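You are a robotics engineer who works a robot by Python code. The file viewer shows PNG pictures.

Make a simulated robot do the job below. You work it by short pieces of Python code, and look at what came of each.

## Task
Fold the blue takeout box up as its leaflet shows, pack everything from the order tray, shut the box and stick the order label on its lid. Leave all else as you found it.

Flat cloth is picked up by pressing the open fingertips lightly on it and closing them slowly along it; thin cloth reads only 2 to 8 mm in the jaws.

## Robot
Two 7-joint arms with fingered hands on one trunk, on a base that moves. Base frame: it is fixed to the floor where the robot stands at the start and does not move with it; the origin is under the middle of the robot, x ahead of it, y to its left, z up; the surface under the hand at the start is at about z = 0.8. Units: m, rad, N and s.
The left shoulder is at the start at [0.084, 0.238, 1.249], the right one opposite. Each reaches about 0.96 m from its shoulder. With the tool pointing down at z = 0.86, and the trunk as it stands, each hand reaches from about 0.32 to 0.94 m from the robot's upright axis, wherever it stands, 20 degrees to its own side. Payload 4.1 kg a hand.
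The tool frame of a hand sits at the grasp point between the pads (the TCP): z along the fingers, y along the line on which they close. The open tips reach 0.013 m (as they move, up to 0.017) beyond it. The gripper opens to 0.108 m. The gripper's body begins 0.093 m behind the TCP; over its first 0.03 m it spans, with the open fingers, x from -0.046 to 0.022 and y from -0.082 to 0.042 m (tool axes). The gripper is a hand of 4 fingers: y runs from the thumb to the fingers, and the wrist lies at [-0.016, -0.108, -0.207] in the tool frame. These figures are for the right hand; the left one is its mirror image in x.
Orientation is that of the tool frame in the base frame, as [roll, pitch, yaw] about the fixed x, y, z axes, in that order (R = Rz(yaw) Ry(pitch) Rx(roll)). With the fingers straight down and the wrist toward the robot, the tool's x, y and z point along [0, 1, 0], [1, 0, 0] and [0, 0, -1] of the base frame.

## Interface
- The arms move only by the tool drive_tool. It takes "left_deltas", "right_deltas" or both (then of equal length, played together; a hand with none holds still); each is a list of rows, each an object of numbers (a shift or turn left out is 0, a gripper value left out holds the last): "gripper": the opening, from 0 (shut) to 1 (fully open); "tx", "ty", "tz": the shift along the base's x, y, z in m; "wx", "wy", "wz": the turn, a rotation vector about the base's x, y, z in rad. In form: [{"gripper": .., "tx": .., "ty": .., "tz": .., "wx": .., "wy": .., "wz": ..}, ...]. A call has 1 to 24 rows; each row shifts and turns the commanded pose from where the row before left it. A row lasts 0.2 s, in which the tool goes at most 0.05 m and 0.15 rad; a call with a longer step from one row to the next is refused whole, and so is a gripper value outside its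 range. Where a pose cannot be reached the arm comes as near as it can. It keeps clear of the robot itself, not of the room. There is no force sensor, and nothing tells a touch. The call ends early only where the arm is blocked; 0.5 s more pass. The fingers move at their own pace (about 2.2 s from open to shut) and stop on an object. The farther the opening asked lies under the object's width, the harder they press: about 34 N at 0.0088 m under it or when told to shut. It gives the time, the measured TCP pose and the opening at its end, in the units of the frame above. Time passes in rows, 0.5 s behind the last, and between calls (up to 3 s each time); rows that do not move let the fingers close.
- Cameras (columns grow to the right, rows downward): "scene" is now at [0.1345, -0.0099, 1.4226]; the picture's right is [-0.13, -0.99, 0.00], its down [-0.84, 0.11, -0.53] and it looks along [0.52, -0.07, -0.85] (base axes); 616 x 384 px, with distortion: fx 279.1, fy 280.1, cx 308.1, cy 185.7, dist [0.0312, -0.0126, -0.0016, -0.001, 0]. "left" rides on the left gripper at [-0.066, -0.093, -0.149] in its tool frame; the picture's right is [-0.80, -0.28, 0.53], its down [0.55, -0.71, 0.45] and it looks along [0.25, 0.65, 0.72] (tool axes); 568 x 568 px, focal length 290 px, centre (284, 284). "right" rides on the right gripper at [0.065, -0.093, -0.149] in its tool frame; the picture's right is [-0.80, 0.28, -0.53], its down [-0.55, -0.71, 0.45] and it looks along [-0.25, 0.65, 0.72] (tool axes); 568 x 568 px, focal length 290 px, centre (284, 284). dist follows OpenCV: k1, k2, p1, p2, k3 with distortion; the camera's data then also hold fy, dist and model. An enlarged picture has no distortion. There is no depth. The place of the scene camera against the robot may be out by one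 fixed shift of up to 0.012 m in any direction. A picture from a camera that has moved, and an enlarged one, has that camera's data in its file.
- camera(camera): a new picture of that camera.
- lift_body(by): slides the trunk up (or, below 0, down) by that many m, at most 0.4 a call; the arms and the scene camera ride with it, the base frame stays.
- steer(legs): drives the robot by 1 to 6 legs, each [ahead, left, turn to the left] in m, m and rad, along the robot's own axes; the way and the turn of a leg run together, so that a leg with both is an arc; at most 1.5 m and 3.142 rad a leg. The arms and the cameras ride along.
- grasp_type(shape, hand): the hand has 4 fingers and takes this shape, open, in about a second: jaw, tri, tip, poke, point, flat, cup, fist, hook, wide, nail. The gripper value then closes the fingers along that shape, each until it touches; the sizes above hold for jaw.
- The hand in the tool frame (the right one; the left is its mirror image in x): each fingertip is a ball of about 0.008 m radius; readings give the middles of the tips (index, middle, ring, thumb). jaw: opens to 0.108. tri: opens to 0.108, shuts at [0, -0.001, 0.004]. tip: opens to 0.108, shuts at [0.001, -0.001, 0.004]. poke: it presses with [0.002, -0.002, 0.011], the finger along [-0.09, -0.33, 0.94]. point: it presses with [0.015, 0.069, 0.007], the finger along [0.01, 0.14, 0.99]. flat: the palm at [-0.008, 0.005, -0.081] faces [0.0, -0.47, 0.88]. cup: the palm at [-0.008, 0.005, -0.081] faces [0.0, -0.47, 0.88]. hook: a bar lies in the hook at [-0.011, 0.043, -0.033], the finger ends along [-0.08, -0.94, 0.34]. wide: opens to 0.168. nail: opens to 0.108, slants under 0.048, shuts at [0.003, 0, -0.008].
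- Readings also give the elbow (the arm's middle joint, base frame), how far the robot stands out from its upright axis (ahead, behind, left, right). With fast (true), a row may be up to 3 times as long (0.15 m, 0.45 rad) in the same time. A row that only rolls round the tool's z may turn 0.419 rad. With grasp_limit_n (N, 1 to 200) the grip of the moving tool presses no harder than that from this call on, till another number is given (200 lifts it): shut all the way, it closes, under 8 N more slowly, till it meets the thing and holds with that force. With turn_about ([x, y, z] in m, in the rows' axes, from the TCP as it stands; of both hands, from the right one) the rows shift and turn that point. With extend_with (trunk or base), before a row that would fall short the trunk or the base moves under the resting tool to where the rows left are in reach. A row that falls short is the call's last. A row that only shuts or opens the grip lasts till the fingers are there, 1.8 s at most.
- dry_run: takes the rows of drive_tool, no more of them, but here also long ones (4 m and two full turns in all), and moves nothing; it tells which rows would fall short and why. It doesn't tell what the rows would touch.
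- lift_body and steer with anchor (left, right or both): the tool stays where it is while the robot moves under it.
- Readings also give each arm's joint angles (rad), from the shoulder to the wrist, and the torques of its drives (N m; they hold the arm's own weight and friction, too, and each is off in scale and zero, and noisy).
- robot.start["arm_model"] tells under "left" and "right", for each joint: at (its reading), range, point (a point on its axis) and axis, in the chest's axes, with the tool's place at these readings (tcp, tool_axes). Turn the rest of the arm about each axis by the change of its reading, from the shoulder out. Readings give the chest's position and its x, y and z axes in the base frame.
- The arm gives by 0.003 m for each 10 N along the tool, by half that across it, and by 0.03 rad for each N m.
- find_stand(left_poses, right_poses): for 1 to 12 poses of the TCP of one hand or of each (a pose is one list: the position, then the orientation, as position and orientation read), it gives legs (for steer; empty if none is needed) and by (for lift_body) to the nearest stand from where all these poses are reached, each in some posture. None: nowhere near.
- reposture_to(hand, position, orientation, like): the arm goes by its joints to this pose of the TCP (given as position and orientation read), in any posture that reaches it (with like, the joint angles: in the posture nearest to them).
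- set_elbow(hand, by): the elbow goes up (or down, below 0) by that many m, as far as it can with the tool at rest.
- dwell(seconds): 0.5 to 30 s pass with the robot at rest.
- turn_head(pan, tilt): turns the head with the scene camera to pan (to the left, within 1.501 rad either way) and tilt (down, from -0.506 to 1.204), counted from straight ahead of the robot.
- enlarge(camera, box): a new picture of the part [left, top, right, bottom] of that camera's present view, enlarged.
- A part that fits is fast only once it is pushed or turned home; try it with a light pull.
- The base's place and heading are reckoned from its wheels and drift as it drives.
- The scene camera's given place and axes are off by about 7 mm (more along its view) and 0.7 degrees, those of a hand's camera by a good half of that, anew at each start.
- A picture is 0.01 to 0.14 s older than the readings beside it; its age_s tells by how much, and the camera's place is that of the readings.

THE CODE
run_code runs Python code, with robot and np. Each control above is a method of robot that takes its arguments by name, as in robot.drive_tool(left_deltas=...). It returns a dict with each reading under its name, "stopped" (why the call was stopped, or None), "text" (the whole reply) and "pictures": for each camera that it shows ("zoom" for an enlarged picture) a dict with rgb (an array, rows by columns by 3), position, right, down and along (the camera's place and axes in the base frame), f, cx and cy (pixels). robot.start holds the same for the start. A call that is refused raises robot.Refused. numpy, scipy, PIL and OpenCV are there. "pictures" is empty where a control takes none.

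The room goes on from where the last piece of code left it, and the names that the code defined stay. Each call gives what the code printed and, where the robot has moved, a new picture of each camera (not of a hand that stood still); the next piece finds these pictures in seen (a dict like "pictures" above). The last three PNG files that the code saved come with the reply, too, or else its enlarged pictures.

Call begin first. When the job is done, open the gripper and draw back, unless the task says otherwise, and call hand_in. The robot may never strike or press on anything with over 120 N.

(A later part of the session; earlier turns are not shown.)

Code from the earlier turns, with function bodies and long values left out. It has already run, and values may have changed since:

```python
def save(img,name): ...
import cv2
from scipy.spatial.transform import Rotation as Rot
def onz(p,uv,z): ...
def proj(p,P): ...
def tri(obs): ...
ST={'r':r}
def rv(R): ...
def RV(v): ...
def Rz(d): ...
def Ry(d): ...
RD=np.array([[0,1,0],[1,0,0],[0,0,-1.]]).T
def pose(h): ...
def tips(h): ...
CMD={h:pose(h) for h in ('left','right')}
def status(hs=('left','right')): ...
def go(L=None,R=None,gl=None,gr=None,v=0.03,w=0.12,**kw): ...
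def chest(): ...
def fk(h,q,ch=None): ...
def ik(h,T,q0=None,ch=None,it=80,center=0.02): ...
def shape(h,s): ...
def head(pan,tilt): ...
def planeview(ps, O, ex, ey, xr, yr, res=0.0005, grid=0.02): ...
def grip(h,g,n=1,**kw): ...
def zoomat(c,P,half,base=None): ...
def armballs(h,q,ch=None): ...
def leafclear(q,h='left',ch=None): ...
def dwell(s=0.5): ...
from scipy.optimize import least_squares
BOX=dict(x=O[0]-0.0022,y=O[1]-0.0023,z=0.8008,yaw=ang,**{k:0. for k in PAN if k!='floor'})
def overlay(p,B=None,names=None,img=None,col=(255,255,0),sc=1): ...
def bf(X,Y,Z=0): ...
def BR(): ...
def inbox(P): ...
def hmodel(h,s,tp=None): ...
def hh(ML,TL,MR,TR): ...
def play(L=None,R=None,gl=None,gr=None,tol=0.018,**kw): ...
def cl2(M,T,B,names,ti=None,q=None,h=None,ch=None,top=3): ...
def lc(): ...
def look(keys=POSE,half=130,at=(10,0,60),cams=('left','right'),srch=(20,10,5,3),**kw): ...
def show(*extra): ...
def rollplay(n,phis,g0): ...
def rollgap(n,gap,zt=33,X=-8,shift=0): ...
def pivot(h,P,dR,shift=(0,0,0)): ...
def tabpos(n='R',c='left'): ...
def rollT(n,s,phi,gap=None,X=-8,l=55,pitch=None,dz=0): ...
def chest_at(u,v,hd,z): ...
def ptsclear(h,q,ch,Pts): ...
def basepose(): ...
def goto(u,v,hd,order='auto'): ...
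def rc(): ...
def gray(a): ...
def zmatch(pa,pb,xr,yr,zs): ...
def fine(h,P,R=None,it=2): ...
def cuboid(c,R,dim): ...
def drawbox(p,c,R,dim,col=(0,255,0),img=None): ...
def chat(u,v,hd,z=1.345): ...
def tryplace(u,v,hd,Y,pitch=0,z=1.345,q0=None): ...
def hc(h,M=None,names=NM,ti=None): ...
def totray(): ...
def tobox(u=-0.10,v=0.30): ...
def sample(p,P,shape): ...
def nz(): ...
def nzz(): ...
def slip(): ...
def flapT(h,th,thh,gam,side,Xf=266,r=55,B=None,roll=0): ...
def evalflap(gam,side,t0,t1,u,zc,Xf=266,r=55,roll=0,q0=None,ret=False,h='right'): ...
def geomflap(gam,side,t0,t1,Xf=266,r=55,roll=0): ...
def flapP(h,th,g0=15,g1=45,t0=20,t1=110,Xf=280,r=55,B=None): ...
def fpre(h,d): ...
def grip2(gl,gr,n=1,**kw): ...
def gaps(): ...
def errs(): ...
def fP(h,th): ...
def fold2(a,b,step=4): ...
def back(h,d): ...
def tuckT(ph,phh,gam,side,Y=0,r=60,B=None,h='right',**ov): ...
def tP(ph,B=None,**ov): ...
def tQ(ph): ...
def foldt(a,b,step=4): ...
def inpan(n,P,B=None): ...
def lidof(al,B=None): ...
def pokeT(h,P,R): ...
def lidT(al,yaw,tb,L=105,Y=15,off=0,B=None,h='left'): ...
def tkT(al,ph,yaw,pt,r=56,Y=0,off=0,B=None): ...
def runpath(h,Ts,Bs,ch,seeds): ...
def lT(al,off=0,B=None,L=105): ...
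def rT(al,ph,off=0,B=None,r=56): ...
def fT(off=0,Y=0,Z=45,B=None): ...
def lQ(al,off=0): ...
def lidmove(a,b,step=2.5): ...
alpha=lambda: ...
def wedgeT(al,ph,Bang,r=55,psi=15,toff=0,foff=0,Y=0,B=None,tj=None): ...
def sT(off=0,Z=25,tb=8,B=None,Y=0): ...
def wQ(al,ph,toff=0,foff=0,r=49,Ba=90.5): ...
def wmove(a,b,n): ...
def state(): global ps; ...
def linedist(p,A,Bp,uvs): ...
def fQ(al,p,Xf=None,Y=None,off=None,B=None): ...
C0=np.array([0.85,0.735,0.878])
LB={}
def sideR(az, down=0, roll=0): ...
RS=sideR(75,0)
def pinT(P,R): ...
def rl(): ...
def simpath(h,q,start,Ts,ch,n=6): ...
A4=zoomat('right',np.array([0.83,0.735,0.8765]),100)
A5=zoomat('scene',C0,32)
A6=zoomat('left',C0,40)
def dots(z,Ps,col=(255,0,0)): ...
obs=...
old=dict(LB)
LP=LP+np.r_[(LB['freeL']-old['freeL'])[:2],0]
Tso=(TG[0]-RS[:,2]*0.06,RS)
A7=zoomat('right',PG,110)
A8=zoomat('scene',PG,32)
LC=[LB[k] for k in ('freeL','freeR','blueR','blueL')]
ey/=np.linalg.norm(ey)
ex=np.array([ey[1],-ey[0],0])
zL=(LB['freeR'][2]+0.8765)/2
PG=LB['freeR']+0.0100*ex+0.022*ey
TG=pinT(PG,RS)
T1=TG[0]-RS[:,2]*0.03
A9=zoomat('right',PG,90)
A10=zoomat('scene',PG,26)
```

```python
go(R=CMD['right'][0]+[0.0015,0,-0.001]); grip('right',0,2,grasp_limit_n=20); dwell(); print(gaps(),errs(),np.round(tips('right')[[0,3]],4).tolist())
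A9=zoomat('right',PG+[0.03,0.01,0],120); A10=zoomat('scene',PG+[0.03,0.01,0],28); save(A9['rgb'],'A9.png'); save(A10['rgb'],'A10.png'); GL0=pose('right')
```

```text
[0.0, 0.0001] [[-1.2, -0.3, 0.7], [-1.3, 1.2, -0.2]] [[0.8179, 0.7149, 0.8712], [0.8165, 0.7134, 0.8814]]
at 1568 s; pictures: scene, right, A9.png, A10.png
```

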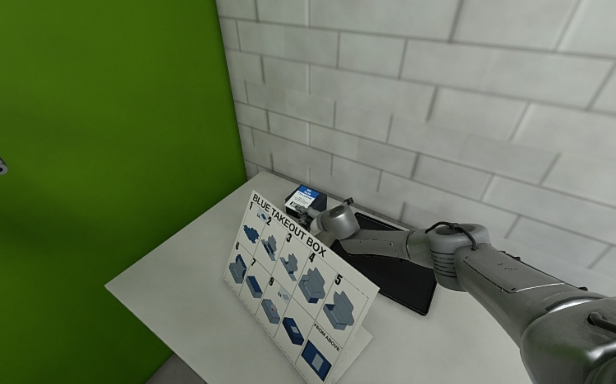

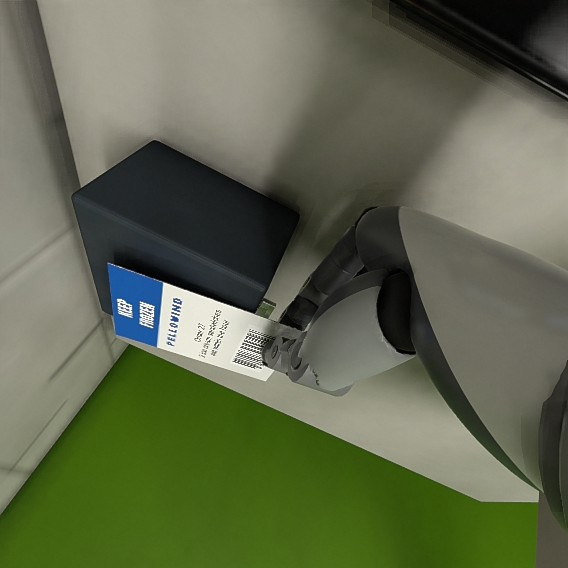

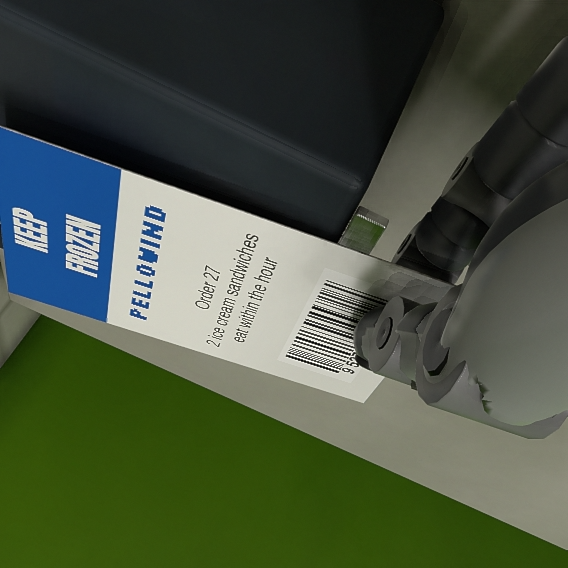

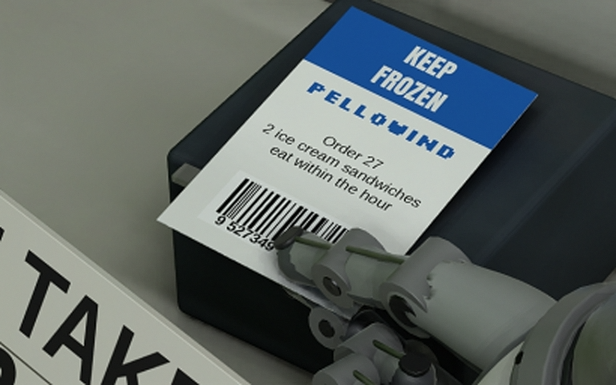

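```python
go(R=CMD['right'][0]+[0,0,0.015],v=0.004); go(R=CMD['right'][0]+[-0.005,-0.03,0.08],v=0.012); rl(); dwell(1)
T=pose('right'); Pc=T[0]+[0.045,0.015,0.005]
B1=zoomat('right',Pc,115); B2=zoomat('scene',Pc,34); B3=zoomat('left',Pc,40); save(B1['rgb'],'B1.png'); save(B2['rgb'],'B2.png'); save(B3['rgb'],'B3.png'); TB=T; print(gaps())
```

```text
leaf 0.113 [ 1.01  0.89 -1.63  1.28 -0.24 -0.16 -1.32]
[0.0, 0.0001]
at 1573 s; pictures: scene, right, B1.png, B2.png, B3.png
```

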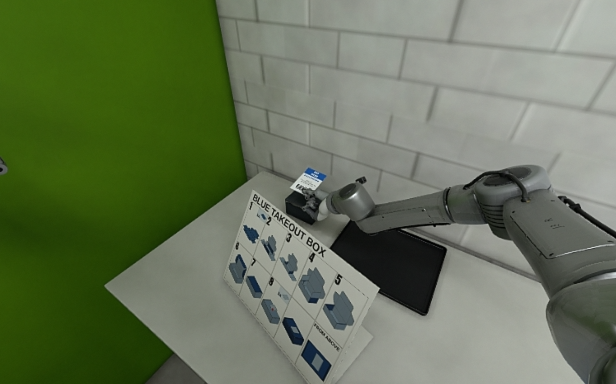

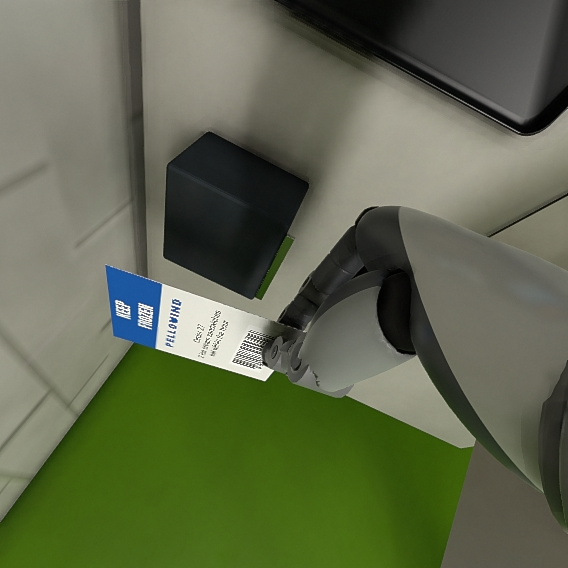

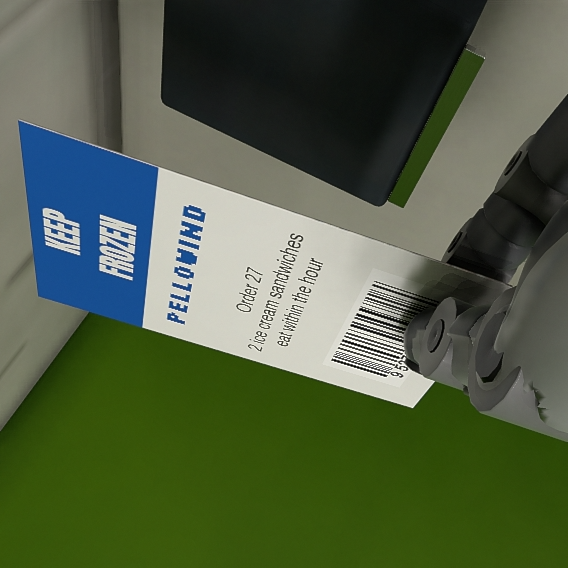

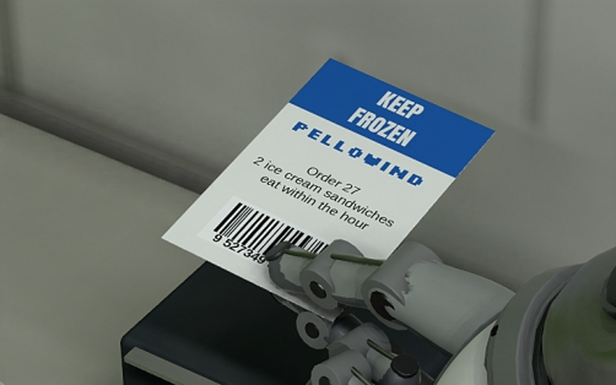

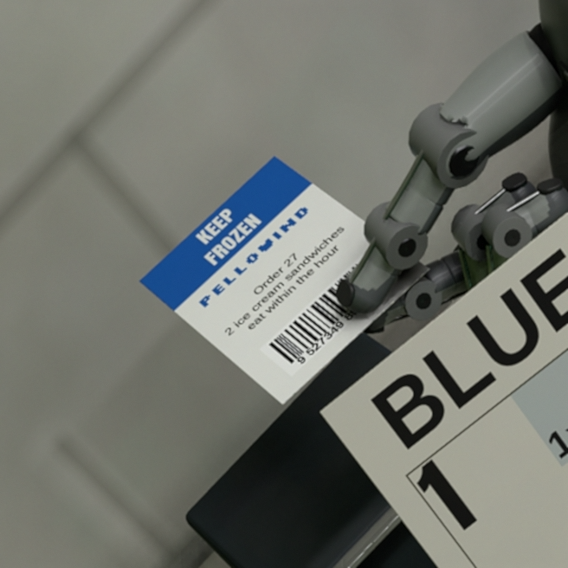

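```python
LW,LH=0.057,0.038
LCN={'blueR':(LW,-LH,0),'blueL':(LW,LH,0),'freeL':(-LW,LH,0),'freeR':(-LW,-LH,0)}
def fitlabel(obs,T,x0,pin=None):
    def res(x):
        c=x[:3]; R=RV(x[3:6]); e=[]
        for p,k,uv,w in obs:
            P=T[0]+T[1]@(c+R@np.array(LCN[k])); d=np.linalg.norm(P-p['position'])
            e+=list((proj(p,P)[0]-uv)*d/p['f']*1000*w)
        if pin is not None: e.append((R.T@(pin-c))[2]*1000)
        return np.array(e)
    s=least_squares(res,x0); return s.x,np.round(s.fun,1)
pin=np.mean(np.array(ST['r']['right_fingertips'])[[0,3]],0); print(pin)
R0=TB[1].T@Rz(-2)@Ry(-8); c0=pin+R0@np.array([0.047,0.016,0])
obs=[(B1,'blueR',(19,121),1),(B1,'blueL',(38,297),1),(B1,'freeL',(414,408),1),(B2,'blueL',(330,58),.3),(B2,'blueR',(495,131),.3),(B2,'freeL',(161,238),.3),(B3,'blueL',(139,280),.3),(B3,'blueR',(275,156),.3),(B3,'freeL',(285,404),.3)]
XL,e=fitlabel(obs,TB,np.r_[c0,rv(R0)],pin); print(e)
cL,RL=XL[:3],RV(XL[3:6]); print('centre in tool',np.round(cL*1000,1),'world rpy',np.round(Rot.from_matrix(TB[1]@RL).as_euler('xyz',degrees=True),1),'pinch on label',np.round(RL.T@(pin-cL)*1000,1))
MR=hmodel('right','tip0',ST['r']['right_fingertips'])
def labT(tilt,taz,h=0.0,B=None,dx=0,dy=0,dyaw=0):
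    # label tilted by 'tilt' so that the side in direction taz (box frame) is down; lowest corner h above the lid, at its final place
    B=B or BOX; Rb=Rz(B['yaw']); ax=np.array([-np.sin(np.radians(taz)),np.cos(np.radians(taz)),0]); Rt=RV(ax*np.radians(tilt))
    cs=np.array(list(LCN.values())); k=np.argmax(cs@[np.cos(np.radians(taz)),np.sin(np.radians(taz)),0]); Rf=Rb@Rz(dyaw)
    cf=np.array([B['x'],B['y'],B['z']])+Rb@np.array([dx/1000,-0.0206+dy/1000,0.0815+h]); piv=cf+Rf@cs[k]
    Rw=Rf@Rt; cw=piv-Rw@cs[k]; Rh=Rw@RL.T
    return (cw-Rh@cL,Rh)
for taz in (0,20,40,60,75):
    print(taz,[(t,cl2(MR,labT(t,taz),BOX,['lid','F','SR','spR'],top=1)[0][:2]) for t in (12,16,20,24,28)])
```

```text
[ 0.0014 -0.003   0.0039]
[-0.  -0.4 -0.3 -0.6  1.1  0.1 -1.  -0.7 -1.  -0.8 -1.3 -0.6 -0.3 -0.6 -0.3 -1.  -0.8 -0.1  0.2]
centre in tool [ 44.4 -10.7  26.9] world rpy [ 3.8 -8.5 -3.7] pinch on label [-47.3 -14.    0.2]
0 [(12, (-11, 'mid1')), (16, (-7, 'idx1')), (20, (2, 'idx1')), (24, (10, 'idx1')), (28, (19, 'idx1'))]
20 [(12, (-8, 'mid1')), (16, (3, 'mid1')), (20, (13, 'mid1')), (24, (24, 'mid1')), (28, (34, 'mid1'))]
40 [(12, (-7, 'mid1')), (16, (4, 'mid1')), (20, (15, 'mid1')), (24, (25, 'mid1')), (28, (36, 'mid1'))]
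60 [(12, (-10, 'mid1')), (16, (0, 'mid1')), (20, (10, 'mid1')), (24, (20, 'mid1')), (28, (29, 'mid1'))]
75 [(12, (-11, 'mid1')), (16, (-6, 'mid1')), (20, (2, 'mid1')), (24, (11, 'mid1')), (28, (19, 'mid1'))]
at 1573 s; pictures: none, as the robot has not moved
```

```python
TPL=labT(22,4); print(np.round(TPL[0],3),np.round(TPL[1][:,2],2),np.round(-TPL[1][:,1],2),cl2(MR,TPL,BOX,['lid','F','SR','spR'],top=2))
ML=hmodel('left','tip.35')
def pinL(up=0,X=53,Y=-20.6,B=None,tb=8):
    B=B or BOX; R=Rz(B['yaw'])@Ry(tb)@Rz(-90)@RD; return (bf(X,Y,81.5+13+up)-R@np.array([0,0,0.0035]),R)
print(hh(ML,pinL(),MR,TPL))
qnow=np.array(ST['r']['right_joint angles']); chn=chest()
Tc=(np.array([0.77,0.55,1.19]),RS)
o,*r=simpath('right',qnow,CMD['right'],[Tc],chn); qc=o[-1]; print(np.round(qc,2),r[:4])
u0,v0,h0=basepose()
for u,v,hd in ((-0.2,-0.1,0),(-0.2,-0.2,15),(-0.2,-0.3,25),(-0.15,-0.1,10),(-0.22,0.0,0),(-0.15,-0.3,35),(-0.12,0.1,-10)):
    ch=chat(u,v,hd,chn[0][2]); dh=hd-np.degrees(h0); Tst=(np.array([u,v,0])+Rz(dh)@(Tc[0]-[u0,v0,0]),Rz(dh)@RS)
    o,*r=simpath('right',qc,Tst,[(TPL[0]+[0,0,0.15],TPL[1]),TPL,(TPL[0]+[-0.04,-0.02,0.0],TPL[1])],ch,n=10)
    ql,ep,er,P=ik('left',pinL(),[1.0,0.7,-1.2,1.6,1.6,-0.9,-0.5],ch,center=0.005)
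    print(u,v,hd,np.round(Tst[0],2),np.round(o[1],2),r[1:4],np.round(fk('right',o[1],ch)[2][3],2),'| L',np.round(ql,2),round(ep,4),round(leafclear(ql,'left',ch),2),round(min(np.linalg.norm(a-c)-r1-r2 for a,r1 in armballs('left',ql,ch) for c,r2 in armballs('right',o[1],ch)),3))
```

```text
[ 0.338 -0.052  0.922] [ 0.12  0.97 -0.19] [0.5  0.1  0.86] [(10, 'idx1', 'spR'), (11, 'idx1', 'SR')]
(69, 'idx1', 'th2')
[ 1.55  1.45 -2.02  2.05  0.08 -0.3  -1.45] [0.117, 0.0, 0.46, 0.15]
-0.2 -0.1 0 [ 0.49 -0.38  1.19] [ 1.25  0.66 -2.02  1.5  -0.16  0.46 -1.35] [0.0, 0.33, 0.09] [ 0.23 -0.48  1.27] | L [ 0.98  0.58 -1.1   1.32  1.71 -1.05 -0.81] 0.0 0.21 0.079
-0.2 -0.2 15 [ 0.54 -0.29  1.19] [ 1.21  0.78 -2.02  1.69  0.1   0.19 -1.51] [0.0, 0.39, 0.07] [ 0.31 -0.5   1.27] | L [ 1.12  0.29 -1.06  0.89  1.78 -1.26 -1.16] 0.0 0.23 0.079
-0.2 -0.3 25 [ 0.55 -0.26  1.19] [ 1.16  0.79 -1.93  1.71  0.29  0.04 -1.6 ] [0.0, 0.41, 0.07] [ 0.35 -0.52  1.26] | L [ 1.3  -0.05 -0.8   0.16  1.6  -1.46 -1.64] 0.0247 0.25 0.07
-0.15 -0.1 10 [ 0.58 -0.26  1.19] [ 1.15  0.92 -2.02  1.82 -0.12  0.21 -1.47] [0.0, 0.32, 0.07] [ 0.3  -0.5   1.27] | L [ 1.03  0.43 -1.17  1.36  1.66 -1.06 -0.77] 0.0 0.21 0.079
-0.22 0.0 0 [ 0.47 -0.28  1.19] [ 1.12  0.84 -1.86  1.42 -0.38  0.68 -1.31] [0.0, 0.28, 0.1] [ 0.17 -0.44  1.26] | L [ 1.07  0.34 -1.11  1.09  1.67 -1.05 -0.79] 0.0 0.21 0.079
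-0.15 -0.3 35 [ 0.58 -0.13  1.19] [ 0.91  1.   -1.75  1.94  0.1  -0.16 -1.54] [0.0, 0.27, 0.05] [ 0.41 -0.53  1.23] | L [ 1.32 -0.19 -0.85  0.18  1.6  -1.47 -1.64] 0.0205 0.24 0.071
-0.12 0.1 -10 [ 0.51 -0.3   1.19] [ 1.07  0.92 -1.83  1.56 -0.56  0.73 -1.32] [0.0, 0.22, 0.11] [ 0.16 -0.43  1.26] | L [ 0.97  0.54 -1.26  1.63  1.35 -0.82 -0.2 ] 0.0 0.13 0.079
at 1573 s; pictures: none, as the robot has not moved
```

```python
go(R=(np.array([0.79,0.62,1.08]),RS),v=0.02); rl(); go(R=Tc,v=0.02); rl()
goto(-0.16,0.02,50); rl(); goto(-0.16,-0.05,5); head(-0.03,0.7); lc()
shape('left','tip'); grip('left',0.33,1)
go(L=(np.array([0.44,0.10,1.08]),pinL()[1]),R=(TPL[0]+[0,-0.10,0.16],TPL[1]),w=0.08); lc(); status()
BOX['lid']=lidof(-1)
ps=look(keys=('x','y','yaw'),half=90,at=(10,0,60),srch=(30,20,10,5,3)); save(overlay(ps[0],BOX),'zs.png'); save(overlay(ps[1],BOX),'zl.png'); print(gaps())
```

```text
leaf 0.128 [ 1.24  1.18 -1.82  1.73 -0.11 -0.29 -1.32]
leaf 0.147 [ 1.57  1.46 -2.05  2.06  0.05 -0.3  -1.41]
base [-0.162  0.023  0.875]
leaf 0.109 [ 1.57  1.46 -2.05  2.06  0.04 -0.31 -1.4 ]
base [-0.161 -0.051  0.109]
leaf 0.311
leaf 0.206
left p [0.4382 0.0976 1.0807] err [-1.8 -2.4  0.7] rot [ 0.3  0.2 -0. ] gap 0.0374 elb [0.21 0.42 1.34] q [1.311, 0.86, -1.243, 1.655, 2.026, -1.077, -0.705]
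right p [ 0.3375 -0.152   1.0818] err [-0.6  0.5  0.1] rot [-0.1 -0.2 -0.2] gap 0.0001 elb [ 0.2  -0.56  1.44] q [1.559, 1.333, -2.257, 2.04, -0.199, 0.529, -1.4]
fit n=797 inl=0.85 x=0.3718 y=-0.02181 yaw=0.305
[0.0374, 0.0001]
at 1595 s; pictures: scene, right, left, zs.png, zl.png
```

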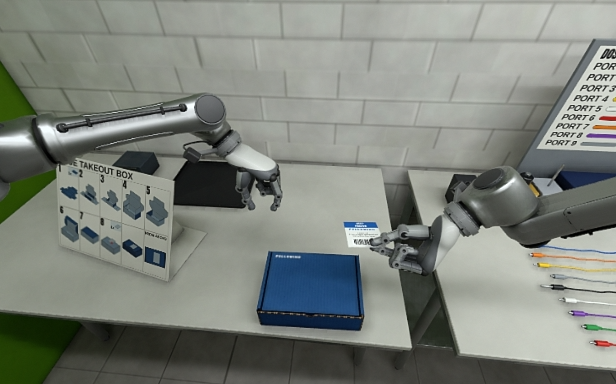

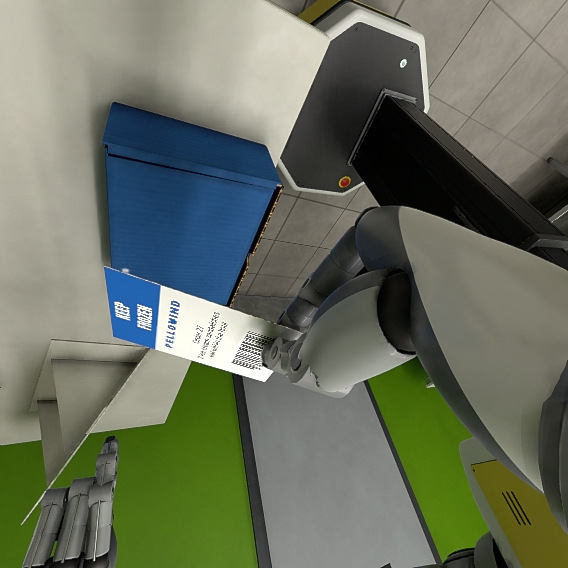

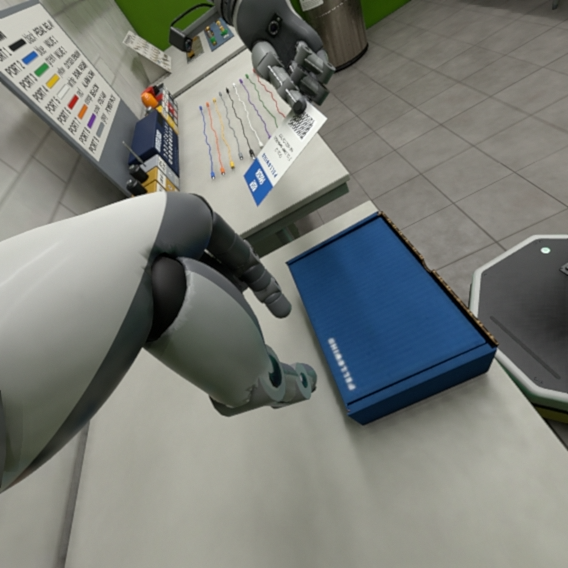

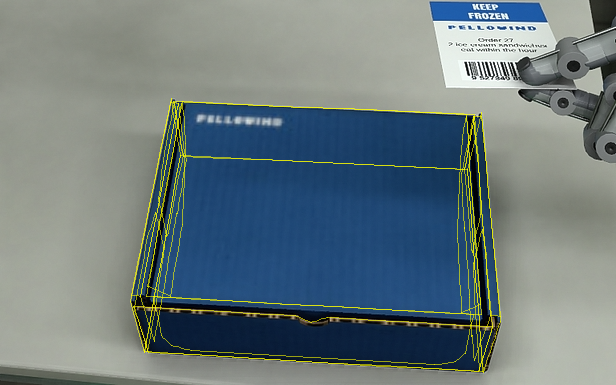

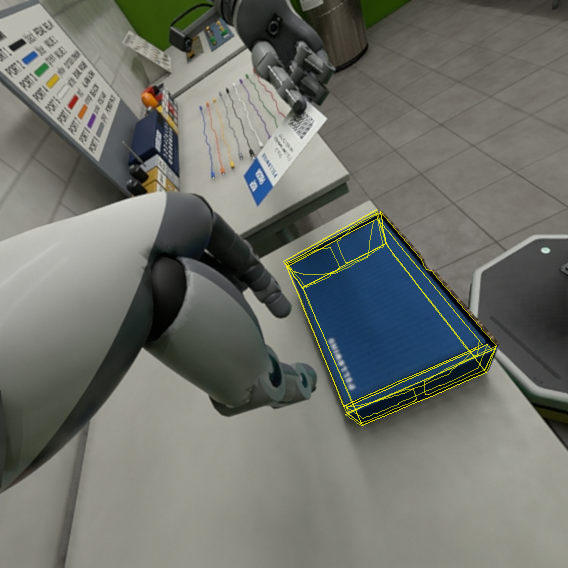

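```python
T=labT(22,4,h=0.05); go(R=T,v=0.02); T=labT(22,4,h=0.012); go(R=T,v=0.01); print(fine('right',T[0]))
go(L=(pinL(70)[0]+[0.0,0.04,0],pinL()[1])); lc()
ps=look(keys=('x','y','yaw'),half=70,at=(10,-20,90))
def labcorners(T=None):
    T=T or pose('right'); return np.array([T[0]+T[1]@(cL+RL@np.array(LCN[k])) for k in ('blueR','blueL','freeL','freeR')])
LCs=labcorners(); print(np.round([inbox(p) for p in LCs],1)); c=LCs.mean(0)
C1=zoomat('right',c,120); C2=zoomat('scene',c,45); C3=zoomat('left',c,110); TC=pose('right')
save(dots(C1,LCs),'C1.png'); save(dots(C2,LCs),'C2.png'); save(dots(C3,LCs),'C3.png')
```

```text
[-0.9  0.2  0.3]
leaf 0.207
fit n=514 inl=0.77 x=0.3711 y=-0.02046 yaw=0.453
[[ 56.9 -60.1  95.3]
 [ 56.9  15.9  93.4]
 [-48.7  17.  136.3]
 [-48.7 -59.  138.2]]
at 1601 s; pictures: scene, right, left, C1.png, C2.png, C3.png
```

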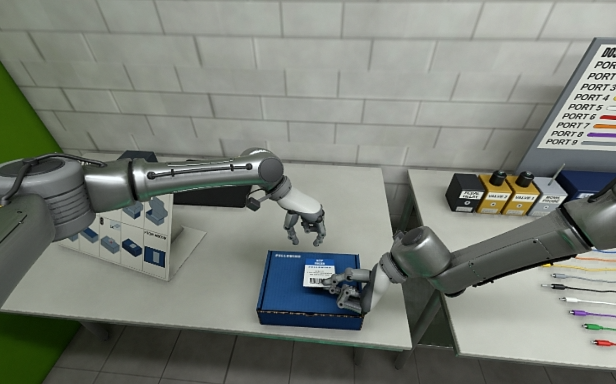

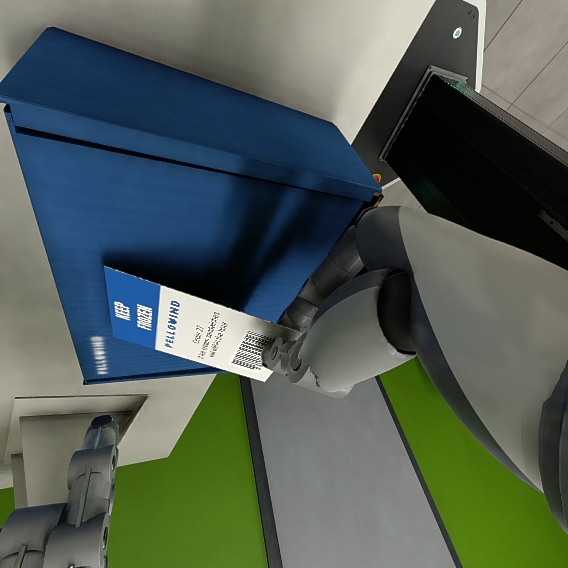

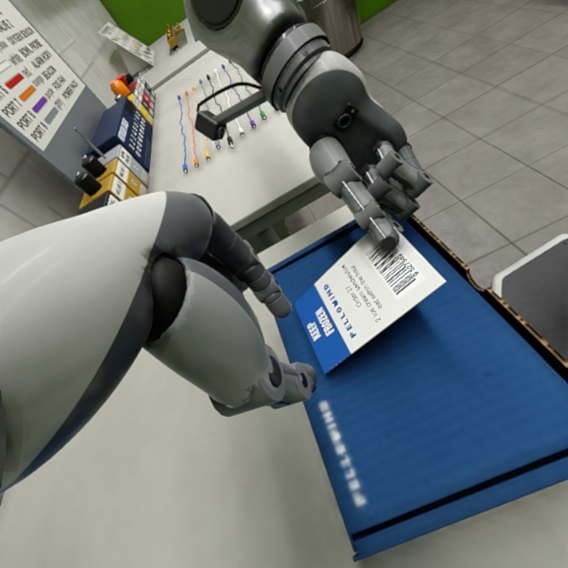

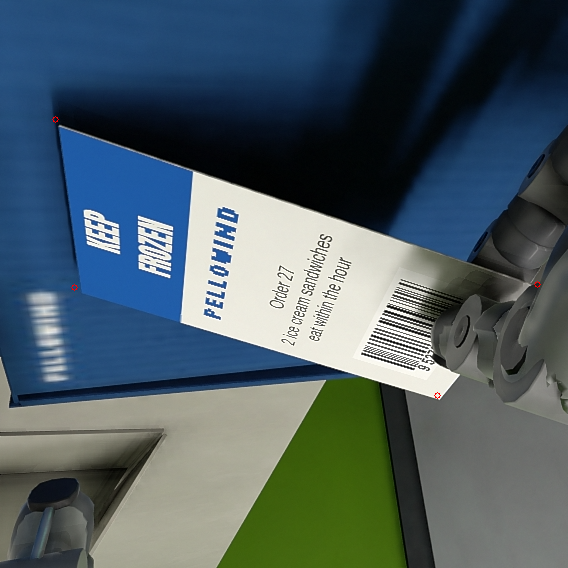

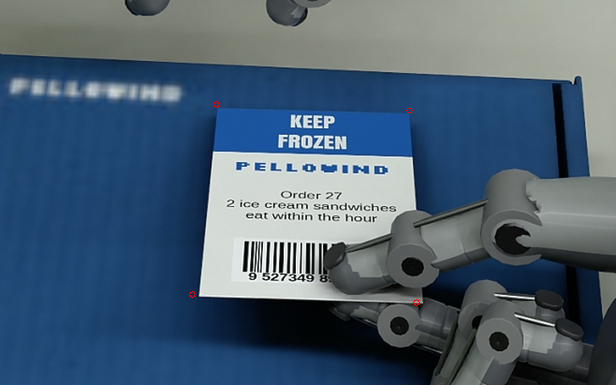

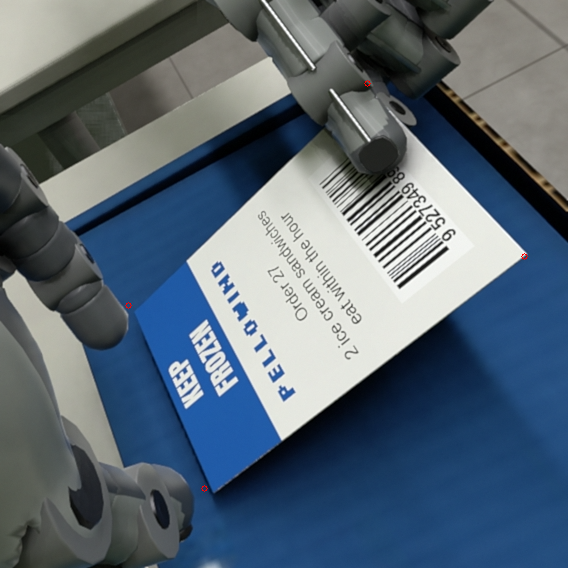

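```python
obs=[(C1,'blueR',(59,126),1),(C1,'blueL',(79,293),1),(C1,'freeL',(440,399),1),(C2,'blueL',(216,108),.4),(C2,'blueR',(410,113),.4),(C2,'freeL',(199,296),.4),(C2,'freeR',(423,303),.4),(C3,'blueL',(215,492),.8),(C3,'blueR',(134,311),.8),(C3,'freeL',(526,254),.8)]
pin=np.mean(np.array(ST['r']['right_fingertips'])[[0,3]],0)
XL,e=fitlabel(obs,TC,XL,pin); print(e); cL,RL=XL[:3],RV(XL[3:6]); print(np.round([inbox(p) for p in labcorners()],1),np.round(RL.T@(pin-cL)*1000,1))
T=labT(22,1,h=0.005); print(cl2(MR,labT(22,1,h=0),BOX,['lid','F','SR','spR'],top=2))
go(R=T,v=0.005,w=0.03); print(fine('right',T[0])); go(R=CMD['right'][0]+[0,0,-0.004],v=0.002); dwell()
LCs=labcorners(); print(np.round([inbox(p) for p in LCs],1)); c=LCs.mean(0)
C1=zoomat('right',LCs[0],60); C3=zoomat('left',c,110); C2=zoomat('scene',c,45); save(C1['rgb'],'C1.png'); save(dots(C3,LCs),'C3.png'); save(dots(C2,LCs),'C2.png')
```

```text
[-0.2 -0.7  0.4 -0.4  0.5 -0.  -0.9 -0.3 -1.2 -0.2 -1.1 -0.1 -1.  -0.1 -1.1  0.  -0.6 -0.2  0.5 -0.7 -0. ]
[[ 56.5 -57.8  94.4]
 [ 55.4  18.2  93.9]
 [-49.8  17.  137.7]
 [-48.7 -59.  138.3]] [-46.7 -14.4  -0. ]
[(8, 'idx1', 'spR'), (9, 'idx1', 'SR')]
[2.3 0.1 0.6]
[[ 58.7 -57.9  82.8]
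 [ 58.7  18.1  82.4]
 [-46.9  18.4 125.2]
 [-47.  -57.6 125.6]]
at 1605 s; pictures: scene, right, C1.png, C3.png, C2.png
```

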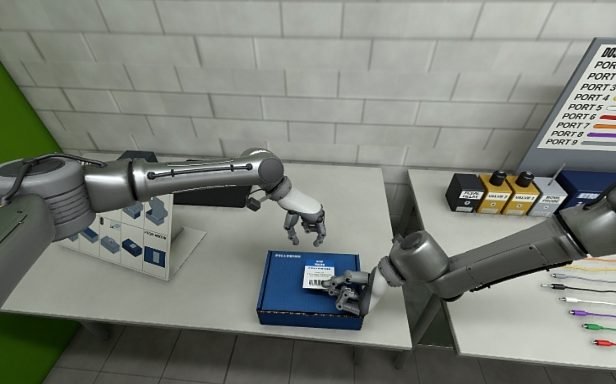

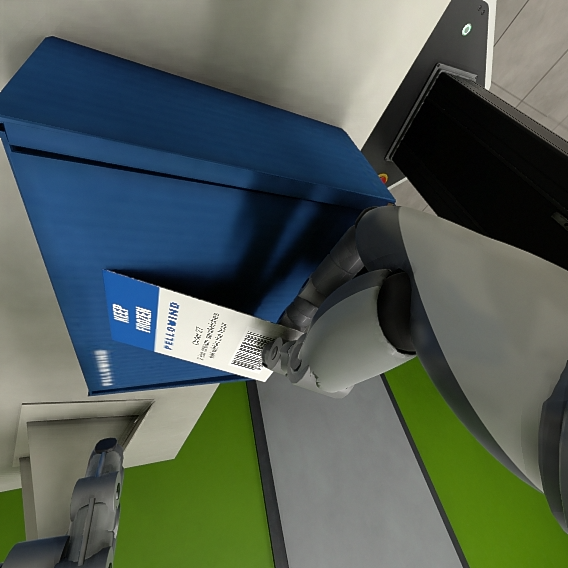

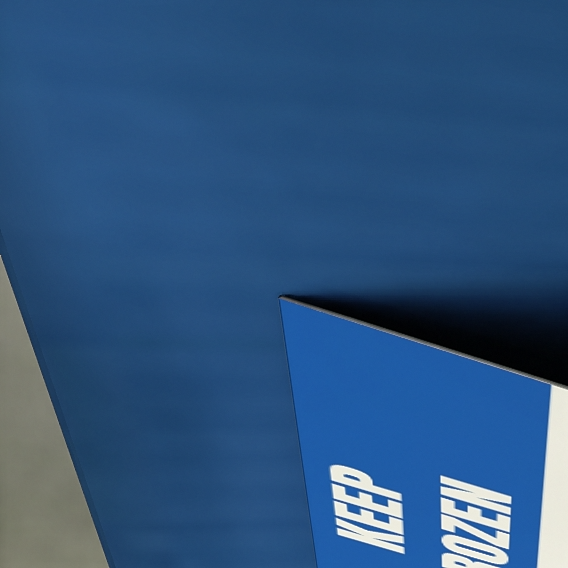

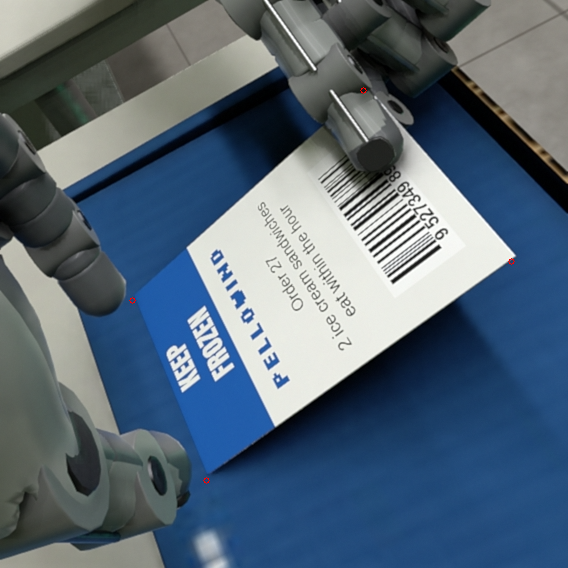

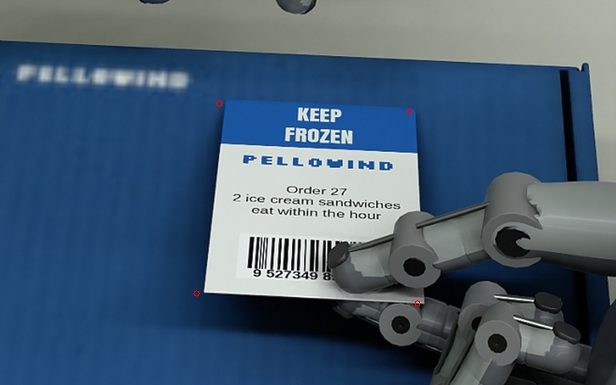

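```python
zl=BOX['z']+0.0845
e1=onz(C3,(210,473),zl); e2=onz(C3,(135,298),zl); print(np.round(inbox(e1),1),np.round(inbox(e2),1))
ft=np.array(ST['r']['left_fingertips'])[[0,3]]; print(np.round(ft*1000,1))
# orientation: both tips level and parallel to the edge
d=(e2-e1)/np.linalg.norm(e2-e1); R=pinL()[1]; w=R@(ft[0]-ft[1]); w/=np.linalg.norm(w); ax=np.cross(w,d); R=RV(ax/np.linalg.norm(ax)*np.arcsin(np.linalg.norm(ax)))@R; print(np.degrees(np.arcsin(np.linalg.norm(ax))))
mid=(e1+e2)/2-0.0045*BR()[:,0]; PT=lambda Z: (np.array([mid[0],mid[1],BOX['z']+Z/1000])-R@ft.mean(0),R)
print(hh(hmodel('left','tip.35'),PT(96),MR,pose('right')))
go(L=PT(125),v=0.02); go(L=PT(104),v=0.008); print(fine('left',PT(104)[0])); print(np.round([inbox(t) for t in tips('left')[[0,3]]],1))
for i in range(12):
    go(L=CMD['left'][0]+[0,0,-0.001]); e=pose('left')[0]-CMD['left'][0]; print(np.round(e*1000,1),np.round([inbox(t) for t in tips('left')[[0,3]]],1).tolist())
    if e[2]>0.0016: break
dwell(); save(zoomat('right',mid,70)['rgb'],'C1.png'); save(zoomat('scene',c,45)['rgb'],'C2.png'); save(zoomat('left',c,130)['rgb'],'C3.png')
```

```text
[56.2 17.4 84.5] [ 57.2 -56.8  84.5]
[[ -1.5  25.2   4.4]
 [  1.8 -25.4   2.7]]
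4.909593538469426
(70, 'idx1', 'th2')
[ 0.9  1.  -1.3]
[[ 53.4 -44.1 102.6]
 [ 52.7   6.6 102.7]]
[ 0.7 -1.6 -0. ] [[53.7, -45.9, 102.9], [52.9, 4.8, 103.0]]
[-0.8 -0.3 -1.3] [[52.2, -44.6, 100.6], [51.5, 6.1, 100.7]]
[ 0.9 -1.5 -0.1] [[53.9, -45.8, 100.8], [53.1, 4.9, 100.9]]
[ 1.3 -1.3  0.5] [[54.4, -45.6, 100.4], [53.6, 5.1, 100.5]]
[ 1.1 -1.9  1.5] [[54.2, -46.2, 100.4], [53.4, 4.6, 100.6]]
[ 0.8 -0.7  2.2] [[53.9, -45.0, 100.0], [53.1, 5.7, 100.3]]
at 1614 s; pictures: scene, left, C1.png, C2.png, C3.png
```

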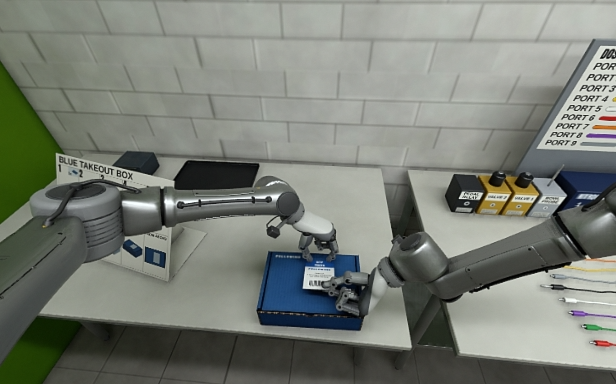

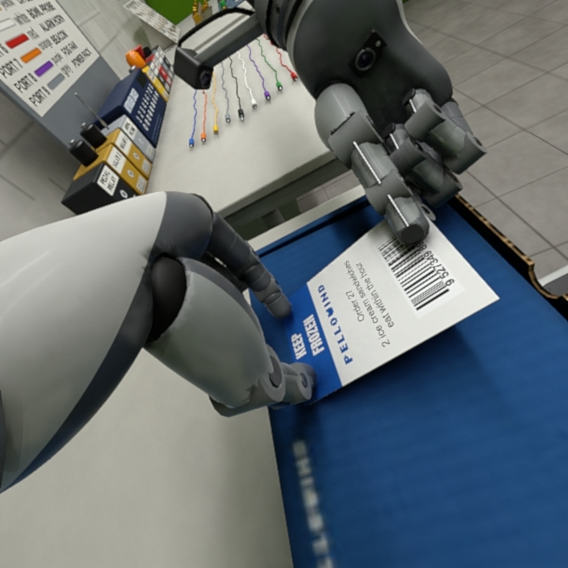

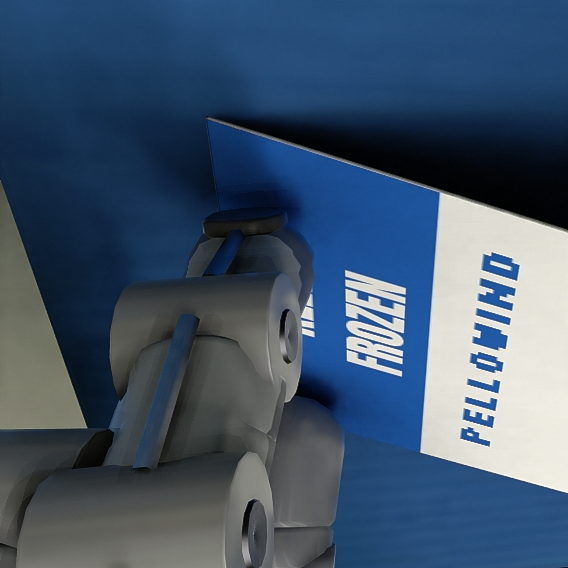

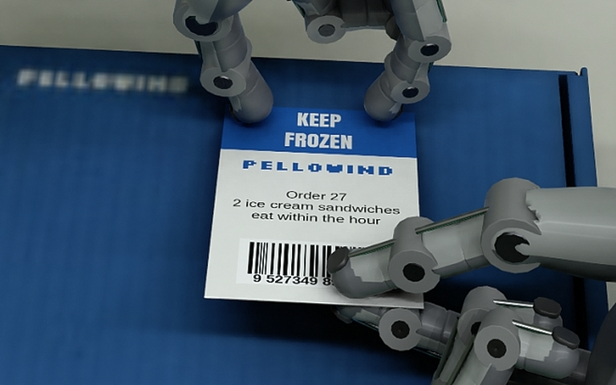

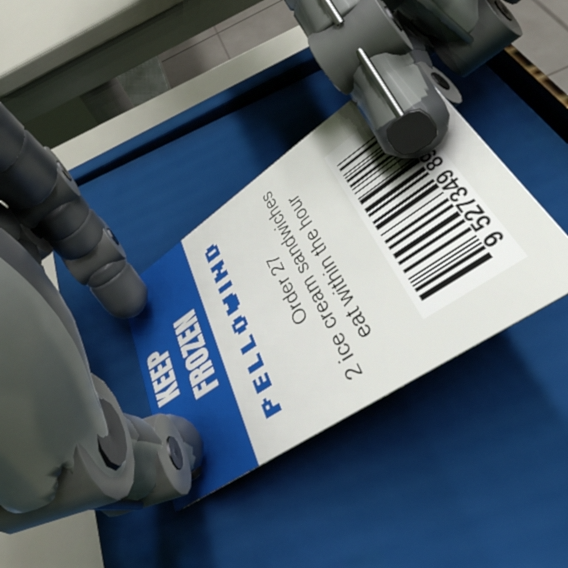

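```python
up=-CMD['right'][1][:,1]
play(R=[(CMD['right'][0]+up*0.007*f,CMD['right'][1]) for f in (0.3,0.7,1,1,1)],gr=0.12); dwell(); print(gaps(),errs(),np.round([inbox(t) for t in tips('right')[[0,3]]],1).tolist())
save(zoomat('scene',c,45)['rgb'],'C0.png')
go(L=CMD['left'][0]+[0,0,-0.001],R=CMD['right'][0]+BR()@np.array([-0.012,-0.002,0.001]),v=0.003)
go(L=CMD['left'][0]+[0,0,-0.002],R=CMD['right'][0]+BR()@np.array([-0.025,-0.004,0.003]),v=0.003); dwell(); print(errs())
save(zoomat('scene',c,45)['rgb'],'C2.png'); save(zoomat('left',c,130)['rgb'],'C3.png')
```

```text
[0.0376, 0.0139] [[1.2, -1.0, 0.7], [-1.9, -0.0, 1.0]] [[-45.4, -34.5, 114.6], [-30.0, -32.9, 140.7]]
[[-0.1, 0.7, 0.8], [-1.2, -0.7, 0.3]]
at 1620 s; pictures: scene, right, left, C0.png, C2.png, C3.png
```

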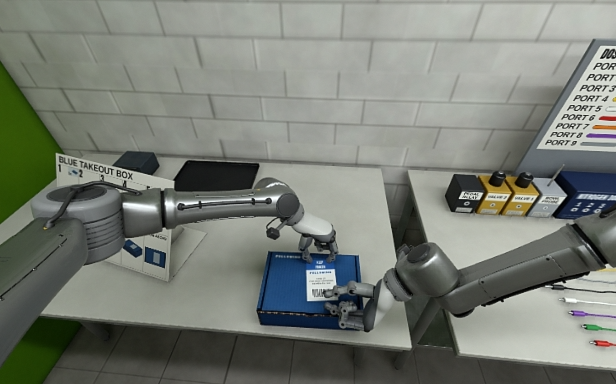

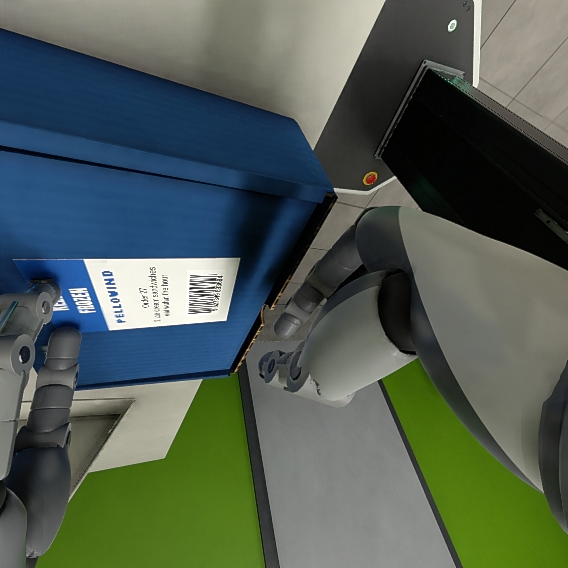

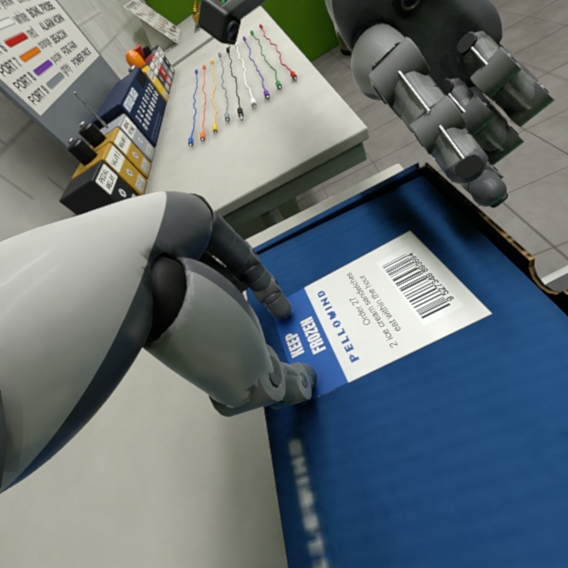

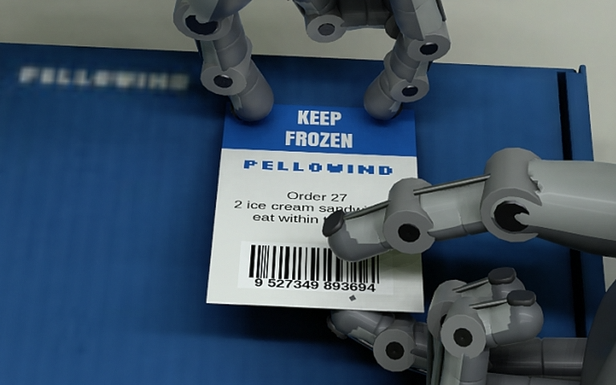

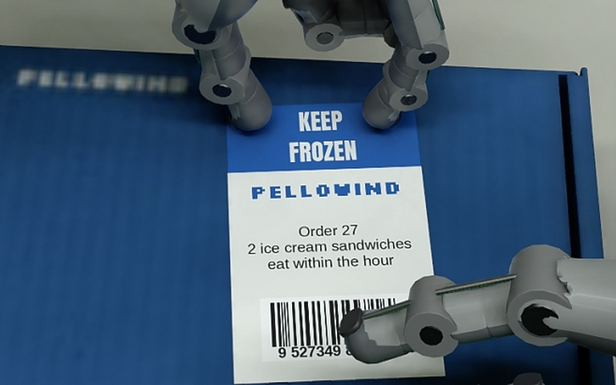

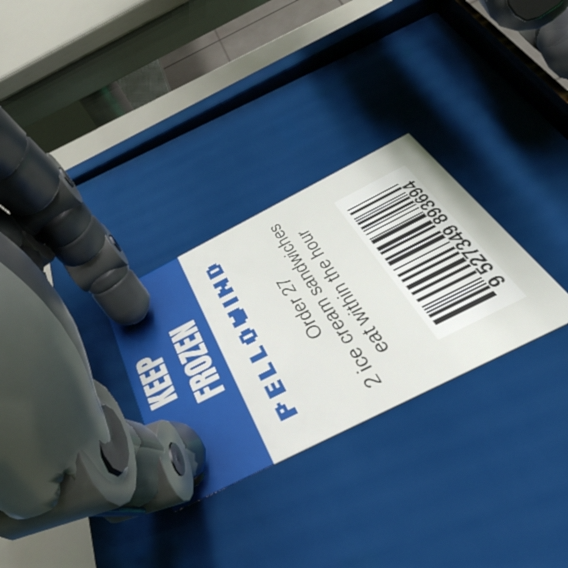

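```python
go(R=CMD['right'][0]+[-0.005,-0.07,0.07],v=0.02); go(L=CMD['left'][0]+[0,0,0.012],v=0.003); go(L=CMD['left'][0]+[0.0,0.03,0.06],v=0.02)
ps=look(keys=('x','y','yaw'),half=70,at=(0,0,80))
def lidview(p,res=0.0004): return planeview([p],bf(0,0,84),-BR()[:,1],-BR()[:,0],(-0.135,0.135),(-0.095,0.095),res=res,grid=0.02)
save(lidview(ps[0]),'v0.png'); save(lidview(ps[1]),'v1.png')
```

```text
fit n=579 inl=0.65 x=0.3714 y=-0.02159 yaw=0.3144
at 1625 s; pictures: scene, right, left, v0.png, v1.png
```

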